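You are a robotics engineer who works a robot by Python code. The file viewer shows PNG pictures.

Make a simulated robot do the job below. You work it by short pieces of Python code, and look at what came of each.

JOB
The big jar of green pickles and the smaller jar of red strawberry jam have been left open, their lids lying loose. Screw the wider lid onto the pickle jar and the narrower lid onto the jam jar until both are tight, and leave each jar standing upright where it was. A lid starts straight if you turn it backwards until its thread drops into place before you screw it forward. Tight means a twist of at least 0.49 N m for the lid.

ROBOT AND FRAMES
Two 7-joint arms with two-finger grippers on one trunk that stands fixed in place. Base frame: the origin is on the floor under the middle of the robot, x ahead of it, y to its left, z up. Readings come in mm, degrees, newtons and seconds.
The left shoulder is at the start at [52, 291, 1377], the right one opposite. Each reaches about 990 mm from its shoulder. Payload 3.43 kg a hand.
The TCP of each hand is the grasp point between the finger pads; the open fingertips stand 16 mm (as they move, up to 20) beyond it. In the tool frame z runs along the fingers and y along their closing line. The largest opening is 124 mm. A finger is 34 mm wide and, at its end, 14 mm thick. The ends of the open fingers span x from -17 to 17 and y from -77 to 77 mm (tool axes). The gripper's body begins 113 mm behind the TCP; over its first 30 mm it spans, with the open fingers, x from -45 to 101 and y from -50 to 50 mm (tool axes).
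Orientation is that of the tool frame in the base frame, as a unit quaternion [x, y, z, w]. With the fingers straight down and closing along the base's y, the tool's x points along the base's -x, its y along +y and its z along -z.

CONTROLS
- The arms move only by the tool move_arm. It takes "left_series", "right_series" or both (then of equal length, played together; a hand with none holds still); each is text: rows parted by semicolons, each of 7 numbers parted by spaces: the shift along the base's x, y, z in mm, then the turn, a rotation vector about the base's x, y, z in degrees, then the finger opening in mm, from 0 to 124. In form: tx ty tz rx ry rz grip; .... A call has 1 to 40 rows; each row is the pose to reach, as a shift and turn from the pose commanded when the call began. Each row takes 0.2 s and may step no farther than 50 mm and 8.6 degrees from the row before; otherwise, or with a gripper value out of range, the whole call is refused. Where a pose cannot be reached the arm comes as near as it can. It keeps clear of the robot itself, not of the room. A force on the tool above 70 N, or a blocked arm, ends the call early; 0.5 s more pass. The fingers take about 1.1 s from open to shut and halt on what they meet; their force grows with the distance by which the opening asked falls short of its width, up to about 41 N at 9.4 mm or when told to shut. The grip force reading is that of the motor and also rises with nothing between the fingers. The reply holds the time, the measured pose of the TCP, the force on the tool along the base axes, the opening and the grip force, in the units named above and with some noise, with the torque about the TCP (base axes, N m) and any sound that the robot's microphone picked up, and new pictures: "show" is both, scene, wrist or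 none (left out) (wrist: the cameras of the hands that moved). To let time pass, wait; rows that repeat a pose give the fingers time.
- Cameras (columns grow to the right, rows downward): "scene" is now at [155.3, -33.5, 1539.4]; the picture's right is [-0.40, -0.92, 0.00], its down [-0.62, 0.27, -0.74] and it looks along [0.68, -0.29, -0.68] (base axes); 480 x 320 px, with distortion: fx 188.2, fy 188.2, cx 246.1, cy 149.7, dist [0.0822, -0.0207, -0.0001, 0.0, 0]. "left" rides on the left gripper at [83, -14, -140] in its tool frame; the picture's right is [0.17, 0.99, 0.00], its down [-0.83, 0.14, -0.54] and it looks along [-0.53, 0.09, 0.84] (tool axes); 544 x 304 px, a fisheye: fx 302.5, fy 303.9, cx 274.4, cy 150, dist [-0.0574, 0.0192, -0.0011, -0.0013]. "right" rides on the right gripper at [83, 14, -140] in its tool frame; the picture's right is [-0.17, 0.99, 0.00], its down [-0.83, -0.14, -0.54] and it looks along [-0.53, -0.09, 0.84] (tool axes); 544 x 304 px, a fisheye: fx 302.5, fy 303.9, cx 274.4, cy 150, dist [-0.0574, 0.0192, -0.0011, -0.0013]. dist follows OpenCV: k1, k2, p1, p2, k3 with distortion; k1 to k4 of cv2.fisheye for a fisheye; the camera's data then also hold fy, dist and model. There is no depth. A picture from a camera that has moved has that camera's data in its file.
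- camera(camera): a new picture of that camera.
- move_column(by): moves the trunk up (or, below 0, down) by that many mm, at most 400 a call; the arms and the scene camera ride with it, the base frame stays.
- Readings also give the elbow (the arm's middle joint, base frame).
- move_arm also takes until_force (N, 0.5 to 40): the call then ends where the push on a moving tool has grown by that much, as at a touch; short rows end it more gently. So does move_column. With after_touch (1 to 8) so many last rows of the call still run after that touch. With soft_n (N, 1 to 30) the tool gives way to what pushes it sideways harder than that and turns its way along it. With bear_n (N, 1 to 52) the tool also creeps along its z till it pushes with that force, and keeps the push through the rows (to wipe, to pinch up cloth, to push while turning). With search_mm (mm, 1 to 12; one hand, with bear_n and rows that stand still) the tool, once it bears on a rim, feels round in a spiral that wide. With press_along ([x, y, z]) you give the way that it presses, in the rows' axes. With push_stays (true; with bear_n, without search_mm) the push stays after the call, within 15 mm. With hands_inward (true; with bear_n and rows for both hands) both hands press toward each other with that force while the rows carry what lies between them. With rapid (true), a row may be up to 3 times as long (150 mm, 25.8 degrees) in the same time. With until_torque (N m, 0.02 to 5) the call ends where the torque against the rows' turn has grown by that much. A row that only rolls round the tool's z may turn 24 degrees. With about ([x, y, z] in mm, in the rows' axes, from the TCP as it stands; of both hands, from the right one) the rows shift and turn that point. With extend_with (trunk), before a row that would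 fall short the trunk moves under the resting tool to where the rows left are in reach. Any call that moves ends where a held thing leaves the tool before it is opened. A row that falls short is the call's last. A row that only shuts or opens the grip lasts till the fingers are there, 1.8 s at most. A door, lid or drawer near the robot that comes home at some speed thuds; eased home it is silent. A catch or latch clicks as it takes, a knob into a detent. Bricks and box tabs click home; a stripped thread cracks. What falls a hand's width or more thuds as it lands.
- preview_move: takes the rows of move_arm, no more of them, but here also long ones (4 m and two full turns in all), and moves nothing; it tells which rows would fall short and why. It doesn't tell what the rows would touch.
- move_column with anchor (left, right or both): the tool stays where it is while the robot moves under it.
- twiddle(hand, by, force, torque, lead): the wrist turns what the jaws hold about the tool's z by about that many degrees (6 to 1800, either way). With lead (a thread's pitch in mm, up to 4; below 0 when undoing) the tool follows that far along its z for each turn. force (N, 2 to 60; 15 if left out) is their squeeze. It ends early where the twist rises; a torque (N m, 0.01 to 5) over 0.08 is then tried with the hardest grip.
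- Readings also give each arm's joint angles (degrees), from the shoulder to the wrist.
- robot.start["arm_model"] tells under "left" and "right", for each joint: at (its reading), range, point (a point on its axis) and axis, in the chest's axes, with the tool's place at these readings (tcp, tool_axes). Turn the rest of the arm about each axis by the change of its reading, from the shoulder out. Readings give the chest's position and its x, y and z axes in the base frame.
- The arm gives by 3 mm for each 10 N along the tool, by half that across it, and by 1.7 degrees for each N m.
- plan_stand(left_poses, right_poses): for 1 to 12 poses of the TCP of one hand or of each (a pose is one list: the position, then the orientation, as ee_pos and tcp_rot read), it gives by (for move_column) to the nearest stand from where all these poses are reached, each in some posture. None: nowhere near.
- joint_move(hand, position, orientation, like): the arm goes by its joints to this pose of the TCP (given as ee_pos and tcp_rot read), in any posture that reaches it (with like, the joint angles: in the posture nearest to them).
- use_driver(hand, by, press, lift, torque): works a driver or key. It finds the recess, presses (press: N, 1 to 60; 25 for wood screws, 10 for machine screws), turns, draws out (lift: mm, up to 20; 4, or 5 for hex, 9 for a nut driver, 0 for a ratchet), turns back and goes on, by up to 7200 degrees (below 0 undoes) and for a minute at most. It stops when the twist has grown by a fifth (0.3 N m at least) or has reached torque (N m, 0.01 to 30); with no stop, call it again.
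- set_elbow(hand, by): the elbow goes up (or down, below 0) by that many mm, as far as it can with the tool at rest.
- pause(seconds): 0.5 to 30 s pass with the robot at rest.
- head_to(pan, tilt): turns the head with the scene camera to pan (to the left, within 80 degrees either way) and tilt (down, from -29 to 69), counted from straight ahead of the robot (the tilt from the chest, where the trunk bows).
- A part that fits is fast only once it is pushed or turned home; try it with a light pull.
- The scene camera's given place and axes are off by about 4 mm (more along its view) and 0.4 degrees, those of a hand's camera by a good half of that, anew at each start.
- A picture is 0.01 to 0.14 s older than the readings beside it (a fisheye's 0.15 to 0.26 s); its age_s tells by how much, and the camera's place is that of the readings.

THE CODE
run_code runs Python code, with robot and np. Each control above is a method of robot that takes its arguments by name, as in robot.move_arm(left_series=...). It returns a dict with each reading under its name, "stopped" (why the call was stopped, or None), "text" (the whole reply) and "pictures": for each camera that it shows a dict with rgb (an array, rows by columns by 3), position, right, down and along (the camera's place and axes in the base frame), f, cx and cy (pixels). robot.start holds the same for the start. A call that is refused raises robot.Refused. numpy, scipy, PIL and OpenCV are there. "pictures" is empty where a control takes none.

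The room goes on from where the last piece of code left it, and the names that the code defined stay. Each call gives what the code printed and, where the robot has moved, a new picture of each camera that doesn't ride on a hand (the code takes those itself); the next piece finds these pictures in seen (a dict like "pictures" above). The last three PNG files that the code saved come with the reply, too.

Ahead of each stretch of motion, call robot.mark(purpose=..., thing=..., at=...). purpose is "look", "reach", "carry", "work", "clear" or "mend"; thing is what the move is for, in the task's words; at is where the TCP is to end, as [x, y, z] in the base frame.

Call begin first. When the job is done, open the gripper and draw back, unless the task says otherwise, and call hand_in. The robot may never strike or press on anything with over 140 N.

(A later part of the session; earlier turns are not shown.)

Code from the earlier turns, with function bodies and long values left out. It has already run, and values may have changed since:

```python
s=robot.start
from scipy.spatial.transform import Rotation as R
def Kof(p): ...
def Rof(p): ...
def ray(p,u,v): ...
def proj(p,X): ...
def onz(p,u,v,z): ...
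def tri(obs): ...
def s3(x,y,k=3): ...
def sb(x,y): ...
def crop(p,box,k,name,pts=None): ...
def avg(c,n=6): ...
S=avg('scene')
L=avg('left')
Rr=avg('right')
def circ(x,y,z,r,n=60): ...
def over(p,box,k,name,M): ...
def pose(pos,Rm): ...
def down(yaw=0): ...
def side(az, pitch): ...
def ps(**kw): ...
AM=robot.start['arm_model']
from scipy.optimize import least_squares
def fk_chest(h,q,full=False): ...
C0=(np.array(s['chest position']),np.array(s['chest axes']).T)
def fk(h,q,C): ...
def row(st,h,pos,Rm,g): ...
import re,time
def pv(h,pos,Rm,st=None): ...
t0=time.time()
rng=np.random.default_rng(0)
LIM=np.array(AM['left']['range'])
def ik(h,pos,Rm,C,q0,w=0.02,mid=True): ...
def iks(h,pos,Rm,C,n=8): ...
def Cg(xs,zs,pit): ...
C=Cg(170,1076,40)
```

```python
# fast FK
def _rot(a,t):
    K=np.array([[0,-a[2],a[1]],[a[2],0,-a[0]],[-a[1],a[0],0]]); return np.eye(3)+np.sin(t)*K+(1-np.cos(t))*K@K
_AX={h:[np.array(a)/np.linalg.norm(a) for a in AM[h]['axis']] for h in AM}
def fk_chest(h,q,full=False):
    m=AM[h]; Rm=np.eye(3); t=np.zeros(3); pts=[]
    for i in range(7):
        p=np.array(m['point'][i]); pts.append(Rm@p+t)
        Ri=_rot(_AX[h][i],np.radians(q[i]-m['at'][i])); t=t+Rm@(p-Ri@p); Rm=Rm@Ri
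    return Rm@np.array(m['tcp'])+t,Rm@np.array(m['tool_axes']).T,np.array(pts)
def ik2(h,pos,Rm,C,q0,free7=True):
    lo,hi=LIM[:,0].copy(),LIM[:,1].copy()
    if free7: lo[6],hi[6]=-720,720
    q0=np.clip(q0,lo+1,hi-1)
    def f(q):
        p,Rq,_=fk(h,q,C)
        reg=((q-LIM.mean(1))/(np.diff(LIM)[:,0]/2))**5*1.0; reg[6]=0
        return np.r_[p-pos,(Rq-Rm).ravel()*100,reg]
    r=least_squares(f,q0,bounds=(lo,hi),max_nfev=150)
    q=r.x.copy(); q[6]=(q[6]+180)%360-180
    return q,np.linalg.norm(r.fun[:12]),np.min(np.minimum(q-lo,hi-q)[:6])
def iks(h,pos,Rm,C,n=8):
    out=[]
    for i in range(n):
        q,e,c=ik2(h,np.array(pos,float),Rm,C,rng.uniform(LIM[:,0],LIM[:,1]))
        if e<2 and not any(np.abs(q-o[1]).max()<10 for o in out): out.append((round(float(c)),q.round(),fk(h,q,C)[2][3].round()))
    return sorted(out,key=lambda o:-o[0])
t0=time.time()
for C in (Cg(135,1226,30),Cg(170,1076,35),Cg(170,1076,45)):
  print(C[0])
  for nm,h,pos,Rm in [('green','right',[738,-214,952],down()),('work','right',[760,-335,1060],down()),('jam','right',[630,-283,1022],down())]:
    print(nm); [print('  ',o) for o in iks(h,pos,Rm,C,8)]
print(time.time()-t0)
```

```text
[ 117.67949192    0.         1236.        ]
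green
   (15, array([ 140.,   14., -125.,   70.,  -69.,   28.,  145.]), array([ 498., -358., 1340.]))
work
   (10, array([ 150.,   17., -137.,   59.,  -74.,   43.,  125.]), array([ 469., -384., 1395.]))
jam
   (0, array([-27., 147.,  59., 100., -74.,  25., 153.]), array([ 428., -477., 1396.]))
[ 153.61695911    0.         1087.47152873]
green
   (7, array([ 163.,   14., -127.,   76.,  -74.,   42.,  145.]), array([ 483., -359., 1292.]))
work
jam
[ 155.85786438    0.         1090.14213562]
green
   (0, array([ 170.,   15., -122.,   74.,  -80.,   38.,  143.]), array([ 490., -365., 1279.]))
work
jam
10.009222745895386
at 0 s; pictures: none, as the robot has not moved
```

```python
q0=np.array([150,14,-120,70,-70,35,145.])
for C in (Cg(110,1276,27),Cg(135,1226,30),Cg(170,1076,35),Cg(170,1076,45)):
    print(C[0].round())
    for y in (0,-100,-200,-283,-350):
        o=[]
        for x in (630,680,730,770):
            q,e,c=ik2('right',np.array([x,y,1060.]),down(),C,q0)
            o.append('%d:%s'%(x,('m%d'%c) if e<2 else '-(%d)'%e))
        print('  ',y,o)
```

```text
[  92.    0. 1285.]
   0 ['630:m17', '680:m11', '730:m2', '770:-(12)']
   -100 ['630:m16', '680:m16', '730:m14', '770:m0']
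   -200 ['630:m15', '680:m14', '730:m13', '770:m8']
   -283 ['630:m13', '680:m13', '730:m12', '770:m9']
   -350 ['630:m11', '680:m11', '730:m11', '770:m7']
[ 118.    0. 1236.]
   0 ['630:m15', '680:m13', '730:m5', '770:-(6)']
   -100 ['630:m14', '680:m14', '730:m14', '770:m5']
   -200 ['630:m12', '680:m12', '730:m12', '770:m11']
   -283 ['630:m10', '680:m11', '730:m11', '770:m10']
   -350 ['630:m8', '680:m9', '730:m9', '770:m7']
[ 154.    0. 1087.]
   0 ['630:-(6)', '680:-(4)', '730:m0', '770:-(13)']
   -100 ['630:-(9)', '680:-(6)', '730:m0', '770:-(6)']
   -200 ['630:-(22)', '680:-(16)', '730:-(6)', '770:-(2)']
   -283 ['630:-(38)', '680:-(30)', '730:-(15)', '770:-(3)']
   -350 ['630:-(54)', '680:-(43)', '730:-(20)', '770:-(6)']
[ 156.    0. 1090.]
   0 ['630:-(33)', '680:-(34)', '730:-(34)', '770:-(21)']
   -100 ['630:-(38)', '680:-(37)', '730:-(36)', '770:-(35)']
   -200 ['630:-(48)', '680:-(47)', '730:-(44)', '770:-(41)']
   -283 ['630:-(61)', '680:-(57)', '730:-(53)', '770:-(48)']
   -350 ['630:-(73)', '680:-(67)', '730:-(61)', '770:-(55)']
at 0 s; pictures: none, as the robot has not moved
```

```python
from scipy.spatial.transform import Slerp
from scipy.interpolate import CubicSpline, PchipInterpolator
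def tilt(t,yaw=0): # top-down, fingers leaning forward by t
    return R.from_euler('z',yaw,degrees=True).as_matrix()@R.from_euler('y',-t,degrees=True).as_matrix()@down()
print(tilt(20).round(2))
Cw=Cg(125,1246,29)
for nm,h,pos,Rm,C in [('pre0','right',[720,-345,1270],tilt(20),C0),('pre','right',[720,-345,1140],tilt(20),Cw),('grasp','right',[835,-350,1010],tilt(20),Cw),('set','right',[732,-45,1028],tilt(20),Cw),('green','right',[738,-214,952],down(90),Cw),('screw','right',[732,-45,1075],down(),Cw),('jam','right',[630,-283,1022],down(),Cw)]:
    q,e,c=ik2(h,np.array(pos,float),Rm,C,q0); print(nm,q.round(),round(e,1),round(c),fk(h,q,C)[2][3].round())
    if nm=='pre0': qpre=q
for nm,h,pos,Rm,C in [('stage0','left',[570,68,1150],side(-35,10),C0),('hold','left',[732,-45,988],side(-35,10),Cw),('jam','left',[630,-283,955],side(-50,10),Cw)]:
    print(nm); [print('  ',o) for o in iks(h,pos,Rm,C,5)]
qa=np.array(s['right_joint angles'])
for t in np.linspace(0,1,9):
    p,Rm,pts=fk('right',qa+(qpre-qa)*t,C0); print(round(t,2),p.round(),Rm[:,2].round(2),pts[3].round())
def line(p0,R0,p1,R1,g0,g1,n,ease=True):
    sl=Slerp([0,1],R.from_matrix([R0,R1])); out=[]
    for i in range(1,n+1):
        t=i/n
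        if ease: t=0.5*t+0.5*(3*t*t-2*t**3)
        out.append((np.array(p0)+(np.array(p1)-np.array(p0))*t,sl(t).as_matrix(),g0+(g1-g0)*t))
    return out
CMD={'left':(np.array(s['left_ee_pos']),down()),'right':(np.array(s['right_ee_pos']),down())}
def ser(h,W):
    p0,R0=CMD[h]
    return '; '.join(' '.join('%.2f'%v for v in [*(p-p0),*R.from_matrix(Rm@R0.T).as_rotvec(degrees=True),g]) for p,Rm,g in W)
WL=line(*CMD['left'],[570,68,1150],side(-35,10),124,124,26)
print(R.from_matrix(side(-35,10)@down().T).as_rotvec(degrees=True))
print(robot.preview_move(left_series=ser('left',WL))['text'])
```

```text
[[-0.94  0.    0.34]
 [ 0.    1.    0.  ]
 [-0.34  0.   -0.94]]
pre0 [ 144.   29. -122.   72.  -70.   20.  133.] 0.0 14 [ 349. -455. 1560.]
pre [ 158.   39. -118.   92.  -74.   14.  142.] 0.0 10 [ 383. -510. 1432.]
grasp [ 136.   29. -113.   63.  -66.    8.  127.] 0.0 18 [ 465. -452. 1333.]
set [ 143.    3. -115.   80.  -66.    8.  168.] 0.0 18 [ 482. -279. 1393.]
green [ 136.   13. -125.   66.  -68.   28.   53.] 0.0 16 [ 494. -351. 1342.]
screw [ 147.  -12. -135.   49.  -68.   54.  150.] 0.0 11 [ 462. -186. 1402.]
jam [ 150.   32. -123.   99.  -71.   24.  153.] 0.0 13 [ 425. -471. 1409.]
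stage0
   (15, array([  28.,   19.,  -23.,  129.,  -22.,  -42., -146.]), array([ 139.,  403., 1017.]))
   (15, array([  57.,   43.,  -68.,  129.,   13.,  -42., -133.]), array([ 245.,  534., 1146.]))
hold
   (39, array([  69.,   22.,  -65.,  105.,   10.,  -38., -138.]), array([374., 405., 973.]))
   (38, array([  59.,   15.,  -50.,  105.,    2.,  -37., -148.]), array([331., 368., 929.]))
jam
   (22, array([  78.,   -1.,  -87.,   87.,   18.,  -34., -134.]), array([415., 250., 994.]))
0.0 [ 469. -476. 1227.] [ 0. -0. -1.] [ 199. -569. 1600.]
0.12 [ 444. -577. 1229.] [ 0.14  0.11 -0.98] [ 111. -626. 1559.]
0.25 [ 427. -616. 1180.] [ 0.24  0.27 -0.93] [  64. -662. 1481.]
0.38 [ 448. -590. 1116.] [ 0.29  0.43 -0.86] [  73. -676. 1395.]
0.5 [ 500. -514. 1072.] [ 0.26  0.56 -0.79] [ 132. -666. 1334.]
0.62 [ 560. -422. 1065.] [ 0.18  0.61 -0.77] [ 217. -636. 1322.]
0.75 [ 616. -349. 1093.] [ 0.12  0.53 -0.84] [ 299. -587. 1364.]
0.88 [ 670. -321. 1155.] [ 0.17  0.32 -0.93] [ 349. -525. 1451.]
1.0 [ 720. -345. 1270.] [ 0.34  0.   -0.94] [ 349. -455. 1560.]
[-96.61629057  30.4629994  115.14281139]
every row is in reach
at 0 s; pictures: scene
```

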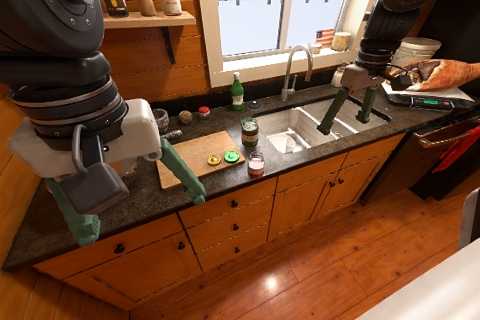

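```python
LAST={}
def rep(r,hs=('left','right')):
    global LAST; LAST=r
    print('t',r.get('time_s'),'stopped',r.get('stopped'))
    for h in hs:
        print(h,r[h+'_ee_pos'],'z',R.from_quat(r[h+'_tcp_rot']).as_matrix()[:,2].round(3),'F',r[h+'_force'],'T',r[h+'_ft_torque'],'w',r[h+'_gripper_width'],r[h+'_grasp_force'],'q',r[h+'_joint angles'])
def go(left=None,right=None,**kw):
    a={}
    if left: a['left_series']=ser('left',left)
    if right: a['right_series']=ser('right',right)
    r=robot.move_arm(**a,**kw)
    for h,W in(('left',left),('right',right)):
        if W:
            if r['stopped'] or any(k in kw for k in('bear_n','soft_n')): CMD[h]=meas(r,h)
            else: CMD[h]=(np.array(W[-1][0],float),W[-1][1])
    rep(r); return r
def meas(r,h): return (np.array(r[h+'_ee_pos'],float),R.from_quat(r[h+'_tcp_rot']).as_matrix())
robot.mark(purpose='reach',thing='pickle jar',at=[570,68,1150])
r=go(left=WL)
robot.mark(purpose='reach',thing='pickle jar',at=[720,-345,1270])
try:
    r=robot.joint_move(hand='right',position=[720,-345,1270],orientation=list(R.from_matrix(tilt(20)).as_quat()),like=[float(v) for v in qpre])
    CMD['right']=(np.array([720,-345,1270.]),tilt(20)); rep(r); print(r['text'])
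except robot.Refused as e: print('refused',e)
```

```text
t 2.3 stopped stopped in row 10 (left hand): the arm was blocked (forearm on something outside); the commanded pose is now the measured one
left [405.6, 48.7, 1253.4] z [-0.021 -0.428 -0.904] F [0.3, -0.6, 0.2] T [-0.02, -0.02, -0.01] w 124.1 0.1 q [137.4, 32.0, -92.8, 123.7, -58.9, 24.1, -136.0]
right [467.7, -476.6, 1227.5] z [ 0.  0. -1.] F [0.1, 0.0, -0.8] T [0.03, 0.0, 0.0] w 124.1 0.0 q [-7.9, 131.6, 27.4, 108.1, -70.7, 31.9, 133.5]
t 11.2 stopped None
left [405.4, 49.1, 1253.2] z [-0.021 -0.428 -0.904] F [-0.3, 0.9, 0.6] T [0.01, 0.01, 0.02] w 124.1 0.1 q [136.2, 31.9, -92.6, 123.6, -59.2, 23.6, -136.4]
right [720.4, -345.6, 1271.1] z [ 0.343  0.002 -0.939] F [0.4, -0.3, 0.4] T [-0.01, -0.01, -0.01] w 124.1 0.1 q [141.8, 29.9, -119.3, 71.6, -71.5, 17.6, 131.7]
time_s: 11.2
left_ee_pos: [405.4, 49.1, 1253.2]
left_tcp_rot: [-0.252, 0.943, -0.209, -0.067]
left_force: [-0.3, 0.9, 0.6]
left_ft_torque: [0.01, 0.01, 0.02]
left_gripper_width: 124.1
left_grasp_force: 0.1
left_joint angles: [136.2, 31.9, -92.6, 123.6, -59.2, 23.6, -136.4]
left_elbow: [357.3, 466.3, 1535.2]
right_ee_pos: [720.4, -345.6, 1271.1]
right_tcp_rot: [-0.001, 0.985, 0.001, 0.174]
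right_force: [0.4, -0.3, 0.4]
right_ft_torque: [-0.01, -0.01, -0.01]
right_gripper_width: 124.1
right_grasp_force: 0.1
right_joint angles: [141.8, 29.9, -119.3, 71.6, -71.5, 17.6, 131.7]
right_elbow: [353.5, -460.4, 1556.0]
the left forearm leant on something, up to 19 N
trunk travel left (down, up): [-525.0, 66.0]
chest position: [30.7, 0.1, 1387.7]
chest axes: [[0.9458, 0.0001, -0.3247], [0.0, 1.0, 0.0004], [0.3247, -0.0004, 0.9458]]
head pan, tilt: [-23.5, 42.6]
stops so far: 1
at 11 s; pictures: scene
```

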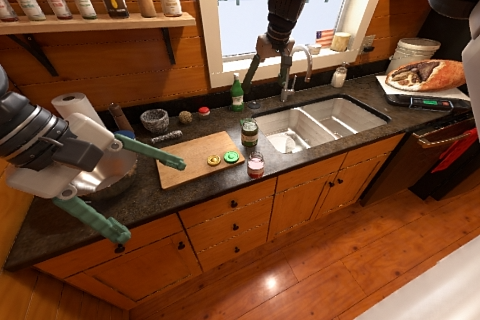

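```python
print('wall pts',onz(L,*s3(1335,525),915).round(),onz(L,*s3(1300,600),915).round(),onz(S,*s3(8,805),915).round(),onz(S,*s3(120,540),915).round())
def Cof(r): return (np.array(r['chest position'],float),np.array(r['chest axes']).T)
def ymax(W,Sh):
    v=W-Sh;d=np.linalg.norm(v);u=v/d;a=(386**2-313**2+d*d)/(2*d);return Sh[1]+a*u[1]+np.sqrt(max(386**2-a*a,0))*np.sqrt(1-u[1]**2)
CMD['left']=meas(LAST,'left')
p0,R0=CMD['left']; R1=side(-20,10)
W0=p0-245*R0[:,2]; W1=np.array([600,3,1144])-245*R1[:,2]
sp=CubicSpline([0,.3,.65,1],[W0,[440,60,1420],[430,45,1280],W1],bc_type='natural')
sl=Slerp([0,1],R.from_matrix([R0,R1]))
n=20;WL=[]
for i in range(1,n+1):
    t=i/n;te=0.5*t+0.5*(3*t*t-2*t**3); tr=3*t*t-2*t**3; tr=.7*tr+.3*t
    Rm=sl(tr).as_matrix();W=sp(te);WL.append((W+245*Rm[:,2],Rm,124))
    print(i,WL[-1][0].round(),W.round(),round(ymax(W,np.array([50,291,1380]))))
print(robot.preview_move(left_series=ser('left',WL))['text'])
for nm,h,pos,Rm,C in [('stage','left',[600,3,1014],R1,Cw),('hold','left',[732,-45,988],R1,Cw)]:
    print(nm); [print('  ',o) for o in iks(h,pos,Rm,C,5)]
```

```text
wall pts [594. 508. 915.] [674. 515. 915.] [603. 510. 915.] [944. 516. 915.]
1 [ 412.   32. 1253.] [ 414.  143. 1471.] 455
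2 [ 420.   11. 1253.] [ 418.  130. 1467.] 442
3 [ 431.  -14. 1254.] [ 423.  116. 1461.] 428
4 [ 445.  -42. 1255.] [ 428.  100. 1454.] 412
5 [ 460.  -69. 1255.] [ 433.   84. 1444.] 397
6 [ 478.  -94. 1254.] [ 437.   69. 1432.] 382
7 [ 496. -116. 1250.] [ 441.   57. 1415.] 370
8 [ 515. -131. 1243.] [ 443.   48. 1394.] 361
9 [ 534. -140. 1233.] [ 443.   43. 1369.] 355
10 [ 551. -143. 1222.] [ 441.   40. 1342.] 353
11 [ 567. -138. 1209.] [ 438.   41. 1315.] 353
12 [ 581. -129. 1198.] [ 433.   43. 1290.] 356
13 [ 591. -115. 1188.] [ 426.   48. 1268.] 360
14 [ 599.  -97. 1180.] [ 418.   53. 1249.] 366
15 [ 604.  -78. 1173.] [ 410.   59. 1234.] 372
16 [ 606.  -58. 1166.] [ 401.   65. 1221.] 378
17 [ 606.  -39. 1160.] [ 393.   71. 1210.] 384
18 [ 605.  -22. 1154.] [ 385.   77. 1200.] 390
19 [ 603.   -8. 1149.] [ 379.   82. 1193.] 394
20 [ 600.    3. 1144.] [ 373.   86. 1187.] 398
every row is in reach
stage
   (15, array([ 39.,   5., -59., 129.,  53., -45., 157.]), array([206., 300., 869.]))
hold
   (35, array([  68.,   12.,  -73.,  102.,   42.,  -49., -159.]), array([375., 343., 956.]))
at 11 s; pictures: scene
```

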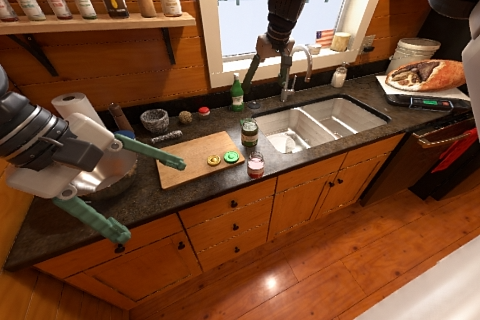

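```python
robot.mark(purpose='mend',thing='left arm off the wall, toward the pickle jar',at=[600,3,1144])
r=go(left=WL); print(r['left_elbow'],r['text'][-400:])
```

```text
t 15.7 stopped None
left [603.1, 4.6, 1142.1] z [ 0.924 -0.34  -0.178] F [0.0, 0.3, -0.4] T [-0.02, -0.02, 0.01] w 124.1 0.1 q [89.7, 18.6, -116.9, 115.9, 76.6, -65.2, -149.2]
right [720.7, -345.7, 1270.7] z [ 0.343  0.002 -0.939] F [-0.1, -0.8, -0.9] T [0.04, -0.03, -0.01] w 124.1 0.1 q [142.8, 29.9, -119.8, 71.9, -71.4, 18.1, 131.9]
[399.8, 383.1, 1240.5] 24.1
right_grasp_force: 0.1
right_joint angles: [142.8, 29.9, -119.8, 71.9, -71.4, 18.1, 131.9]
right_elbow: [349.3, -458.9, 1555.9]
left joints allow a turn about the tool's z of: [40.0, -360.0]
trunk travel left (down, up): [-525.0, 66.0]
chest position: [33.3, -0.4, 1382.8]
chest axes: [[0.9432, 0.0, -0.3322], [0.0, 1.0, 0.0], [0.3322, 0.0, 0.9432]]
head pan, tilt: [-23.5, 42.6]
stops so far: 1
at 16 s; pictures: scene
```

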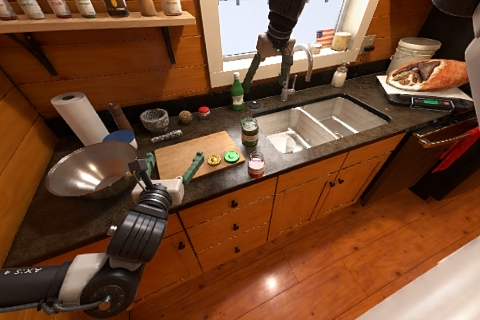

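```python
CMD['left']=(np.array(LAST['left_ee_pos']),R1)
L1=avg('left',4);R1p=avg('right',4)
def full(p,name,M=None,k=3): crop(p,(0,0,p['rgb'].shape[1],p['rgb'].shape[0]),k,name,None if M is None else [(proj(p,m),(0,255,255)) for m in M])
full(L1,'a.png');full(R1p,'b.png')
```

```text
at 16 s; pictures: a.png, b.png
```

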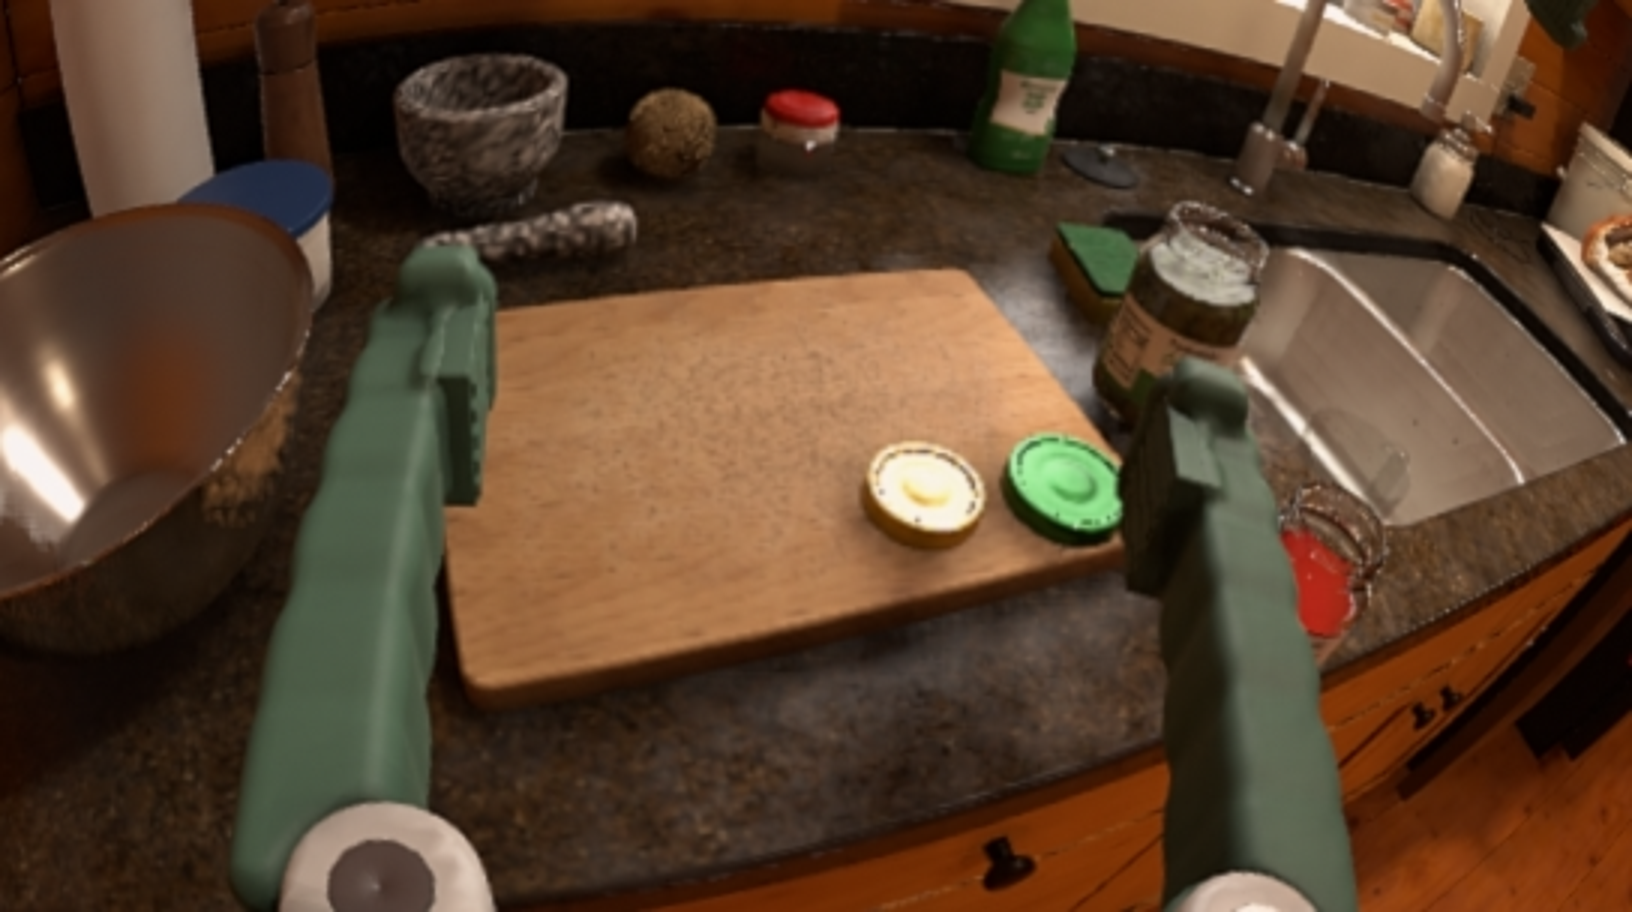

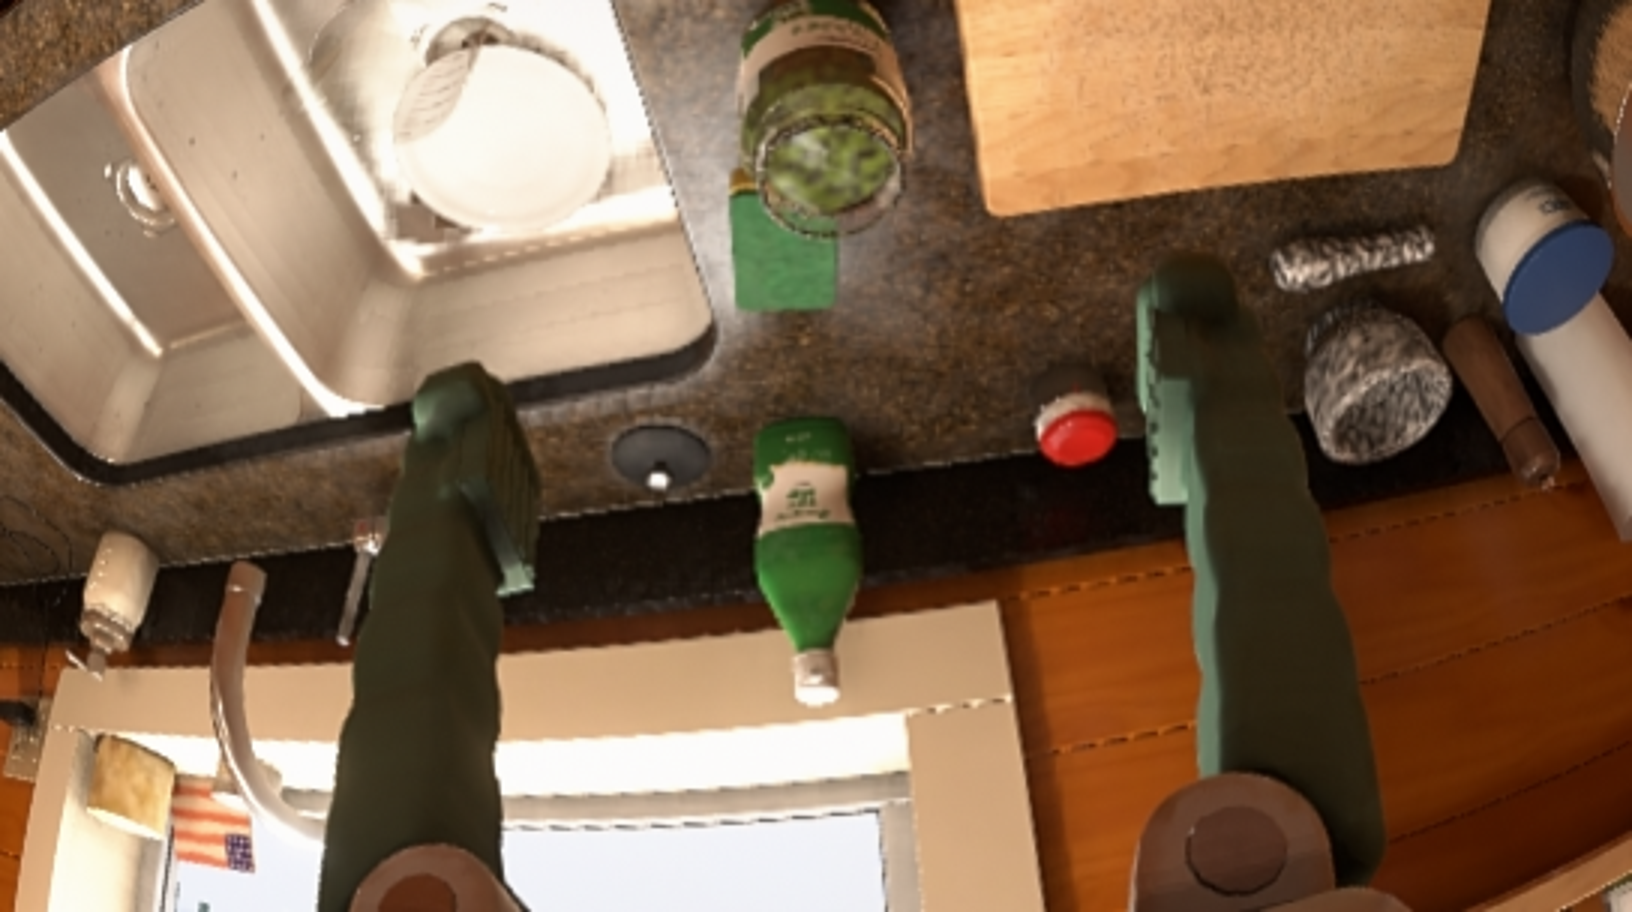

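```python
print('pickle mouth',tri([(L1,*s3(1217,232)),(R1p,*s3(828,174))]))
print('gold',tri([(L1,*s3(925,487)),(L,*s3(503,603)),(Rr,*s3(1387,487))]))
print('board far right',tri([(L1,*s3(963,268)),(R1p,*s3(987,216))]))
robot.mark(purpose='reach',thing='pickle jar',at=[720,-345,1140])
r=robot.move_column(by=-130); rep(r); print(r['left_elbow'],r['right_elbow'],r['text'][-330:])
for h in CMD: CMD[h]=meas(r,h)
L2=avg('left',4);R2=avg('right',4);S2=avg('scene',4)
full(L2,'a.png');full(R2,'b.png');full(S2,'c.png')
```

```text
pickle mouth (array([ 829.1, -343.6, 1046.8]), [4.7, 4.7])
gold (array([ 749.7, -135.8,  944.2]), [5.9, 3.4, 3.5])
board far right (array([ 954.9, -255.7,  935.9]), [4.1, 4.1])
t 17.9 stopped None
left [599.7, 2.7, 994.4] z [ 0.917 -0.34  -0.209] F [0.5, 0.0, 0.1] T [0.0, 0.0, -0.02] w 124.1 0.1 q [85.6, 18.2, -103.7, 120.7, 83.3, -60.4, -171.9]
right [719.2, -344.8, 1142.2] z [ 0.343  0.006 -0.939] F [-0.8, 0.3, 0.1] T [-0.01, 0.02, -0.03] w 124.1 0.0 q [149.0, 36.4, -102.4, 78.6, -83.5, 8.0, 131.9]
[388.6, 383.9, 1017.1] [380.2, -494.3, 1389.5] sp_force: 0.0
right_joint angles: [149.0, 36.4, -102.4, 78.6, -83.5, 8.0, 131.9]
right_elbow: [380.2, -494.3, 1389.5]
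trunk travel left (down, up): [-395.0, 196.0]
chest position: [68.6, 0.2, 1252.0]
chest axes: [[0.8574, -0.0001, -0.5146], [0.0, 1.0, -0.0001], [0.5146, 0.0, 0.8574]]
head pan, tilt: [-23.5, 42.6]
stops so far: 1
at 18 s; pictures: scene, a.png, b.png, c.png
```

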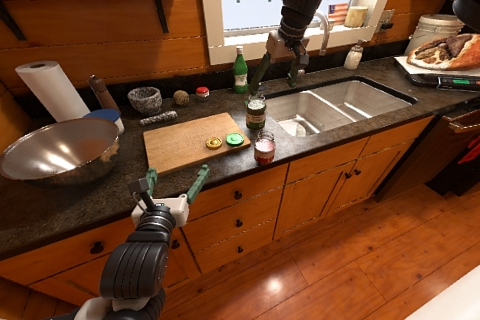

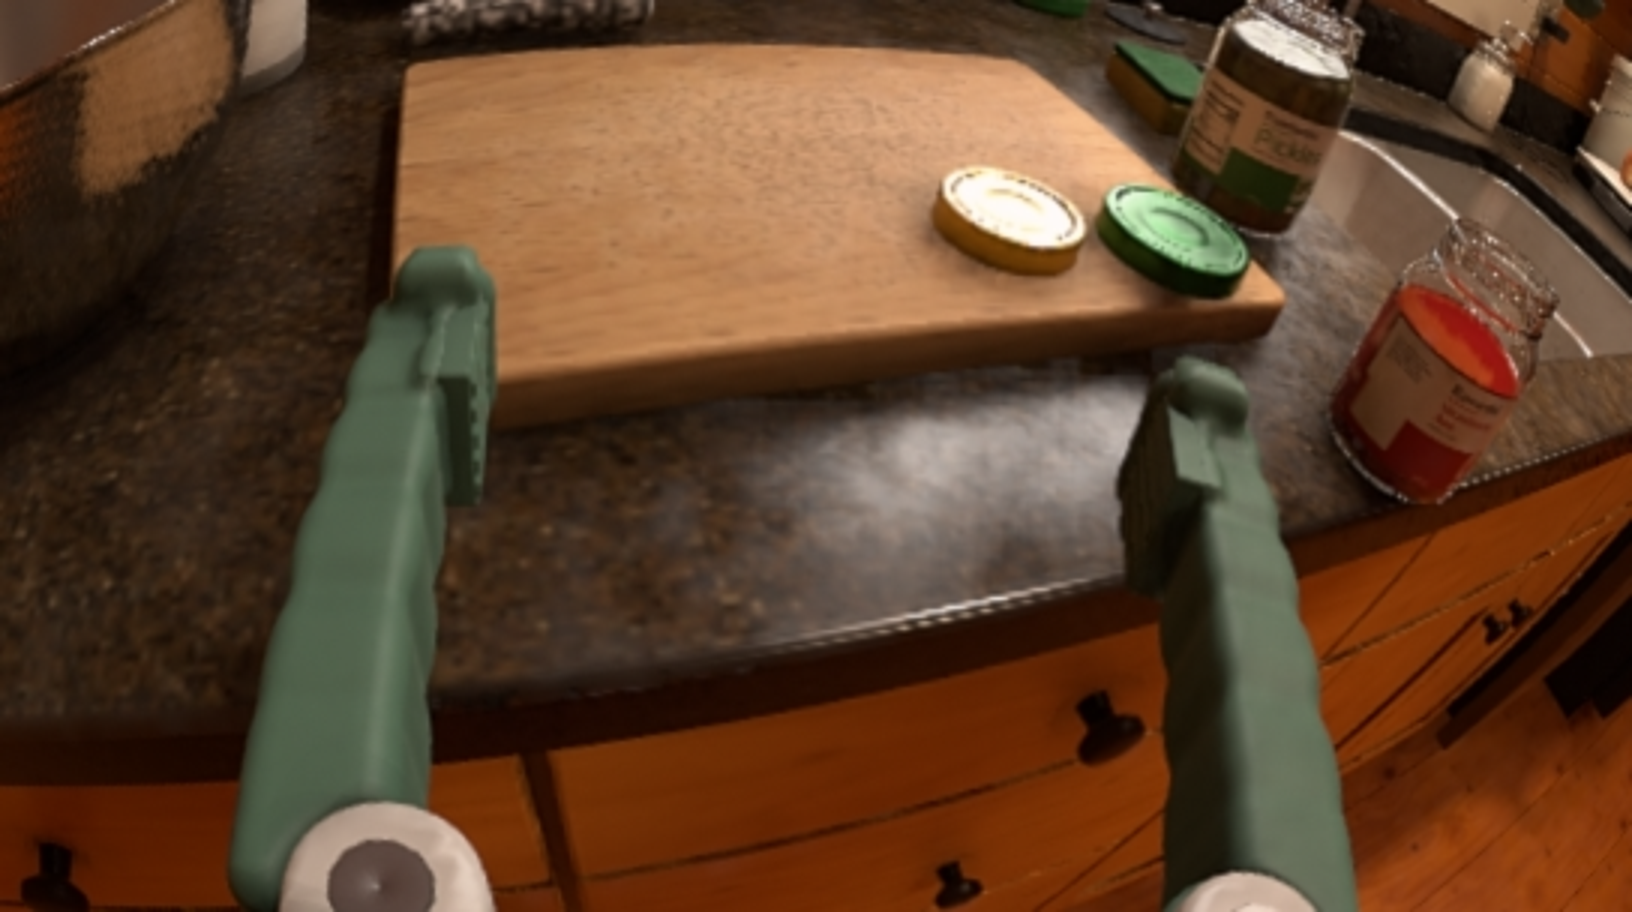

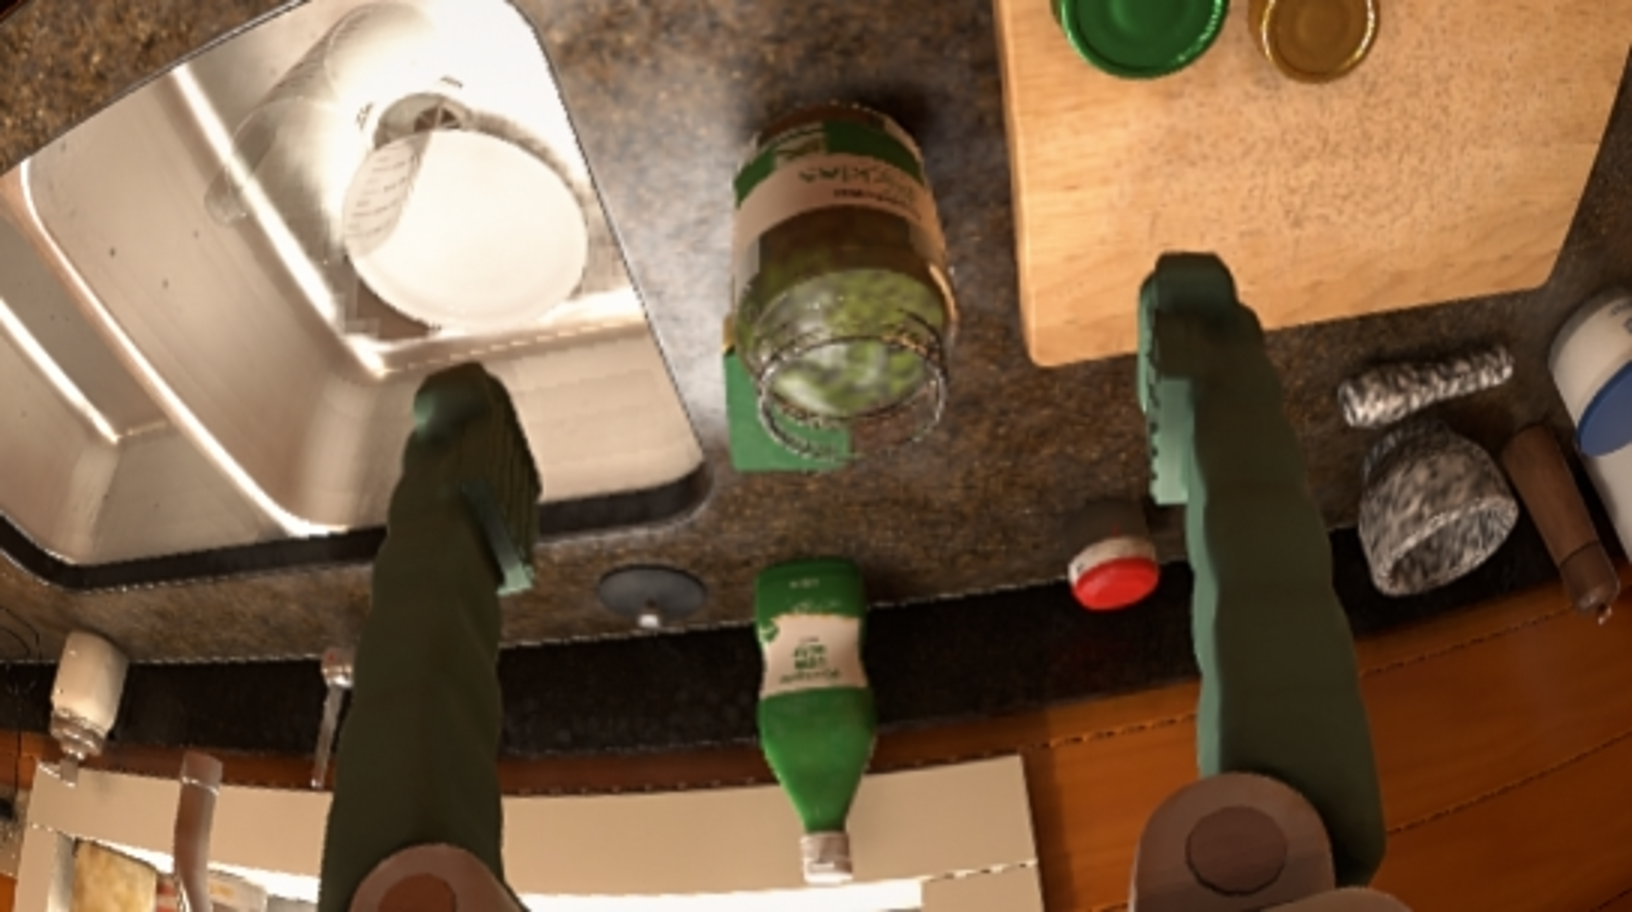

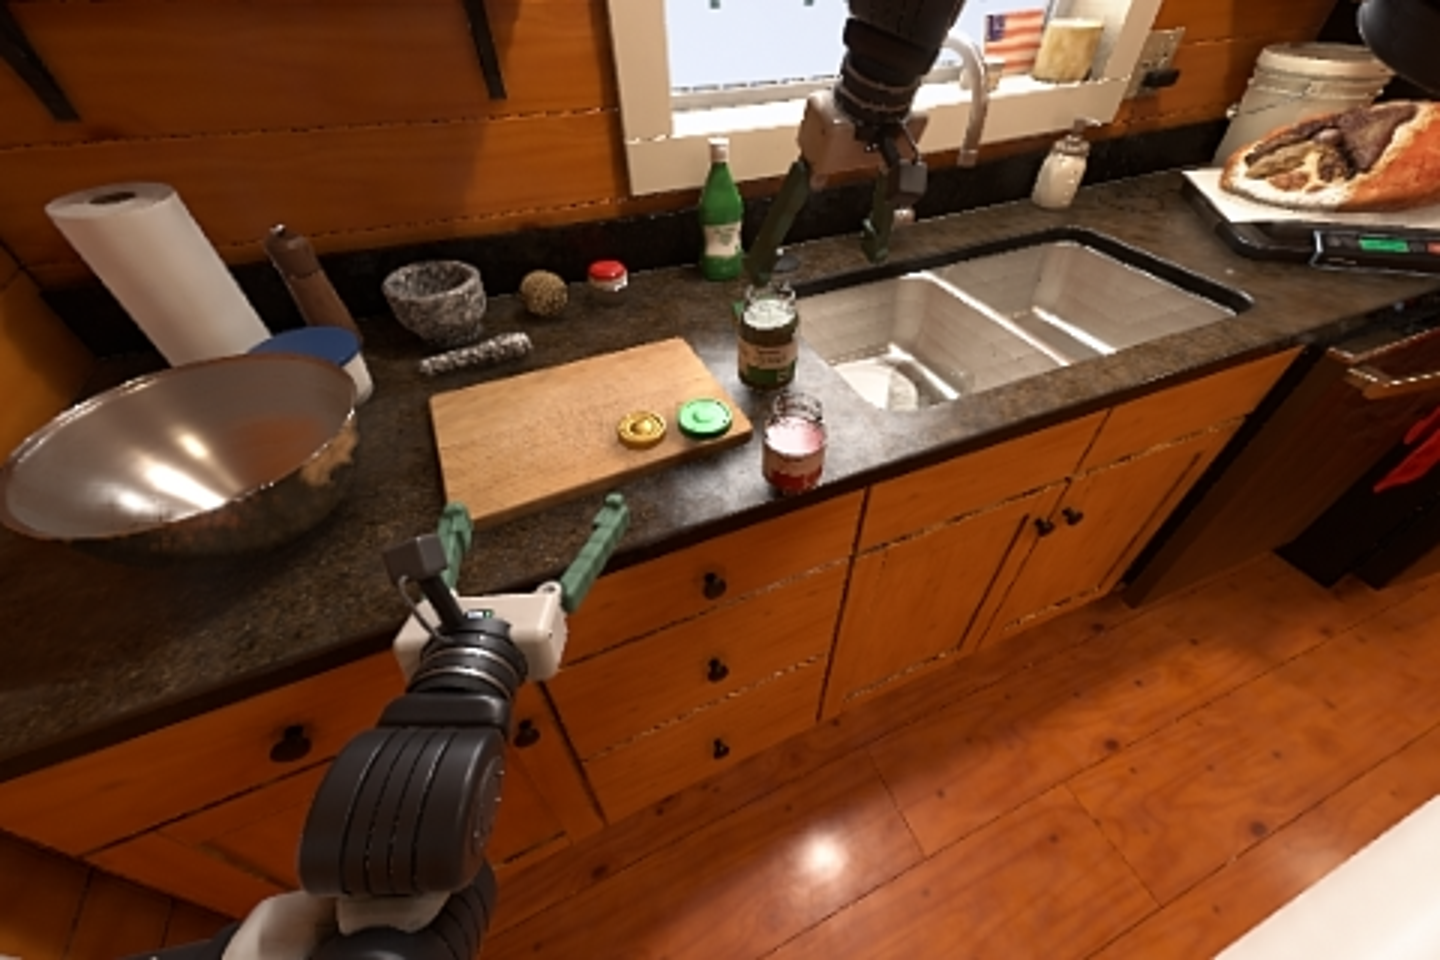

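```python
def fitc(obs,x0,fix={}):
    # obs: list of (p,[(u,v),...]); horizontal circle x,y,z,r
    names='xyzr'; free=[i for i in range(4) if names[i] not in fix]
    def mk(v):
        x=np.array(x0,float)
        for k,val in fix.items(): x[names.index(k)]=val
        x[free]=v; return x
    rays=[(p['position'],ray(p,*uv)) for p,pts in obs for uv in pts]
    def f(v):
        x=mk(v); out=[]
        for o,d in rays:
            P=o+d*(x[2]-o[2])/d[2]; e=P[:2]-x[:2]; n=np.linalg.norm(e); t=np.array([-e[1],e[0],0])/n
            m=np.cross(d,t); m/=np.linalg.norm(m)
            out.append((n-x[3])*abs(m[:2]@e/n))
        return out
    r=least_squares(f,np.array(x0,float)[free]); return mk(r.x).round(1),np.round(r.fun,1)
def P3(l,k=3): return [s3(*a,k) for a in l]
crop(R2,(230,20,340,165),7,'a.png')
crop(L2,(300,0,530,175),6,'b.png')
crop(L1,(275,55,475,220),6,'c.png')
```

```text
at 18 s; pictures: a.png, b.png, c.png
```

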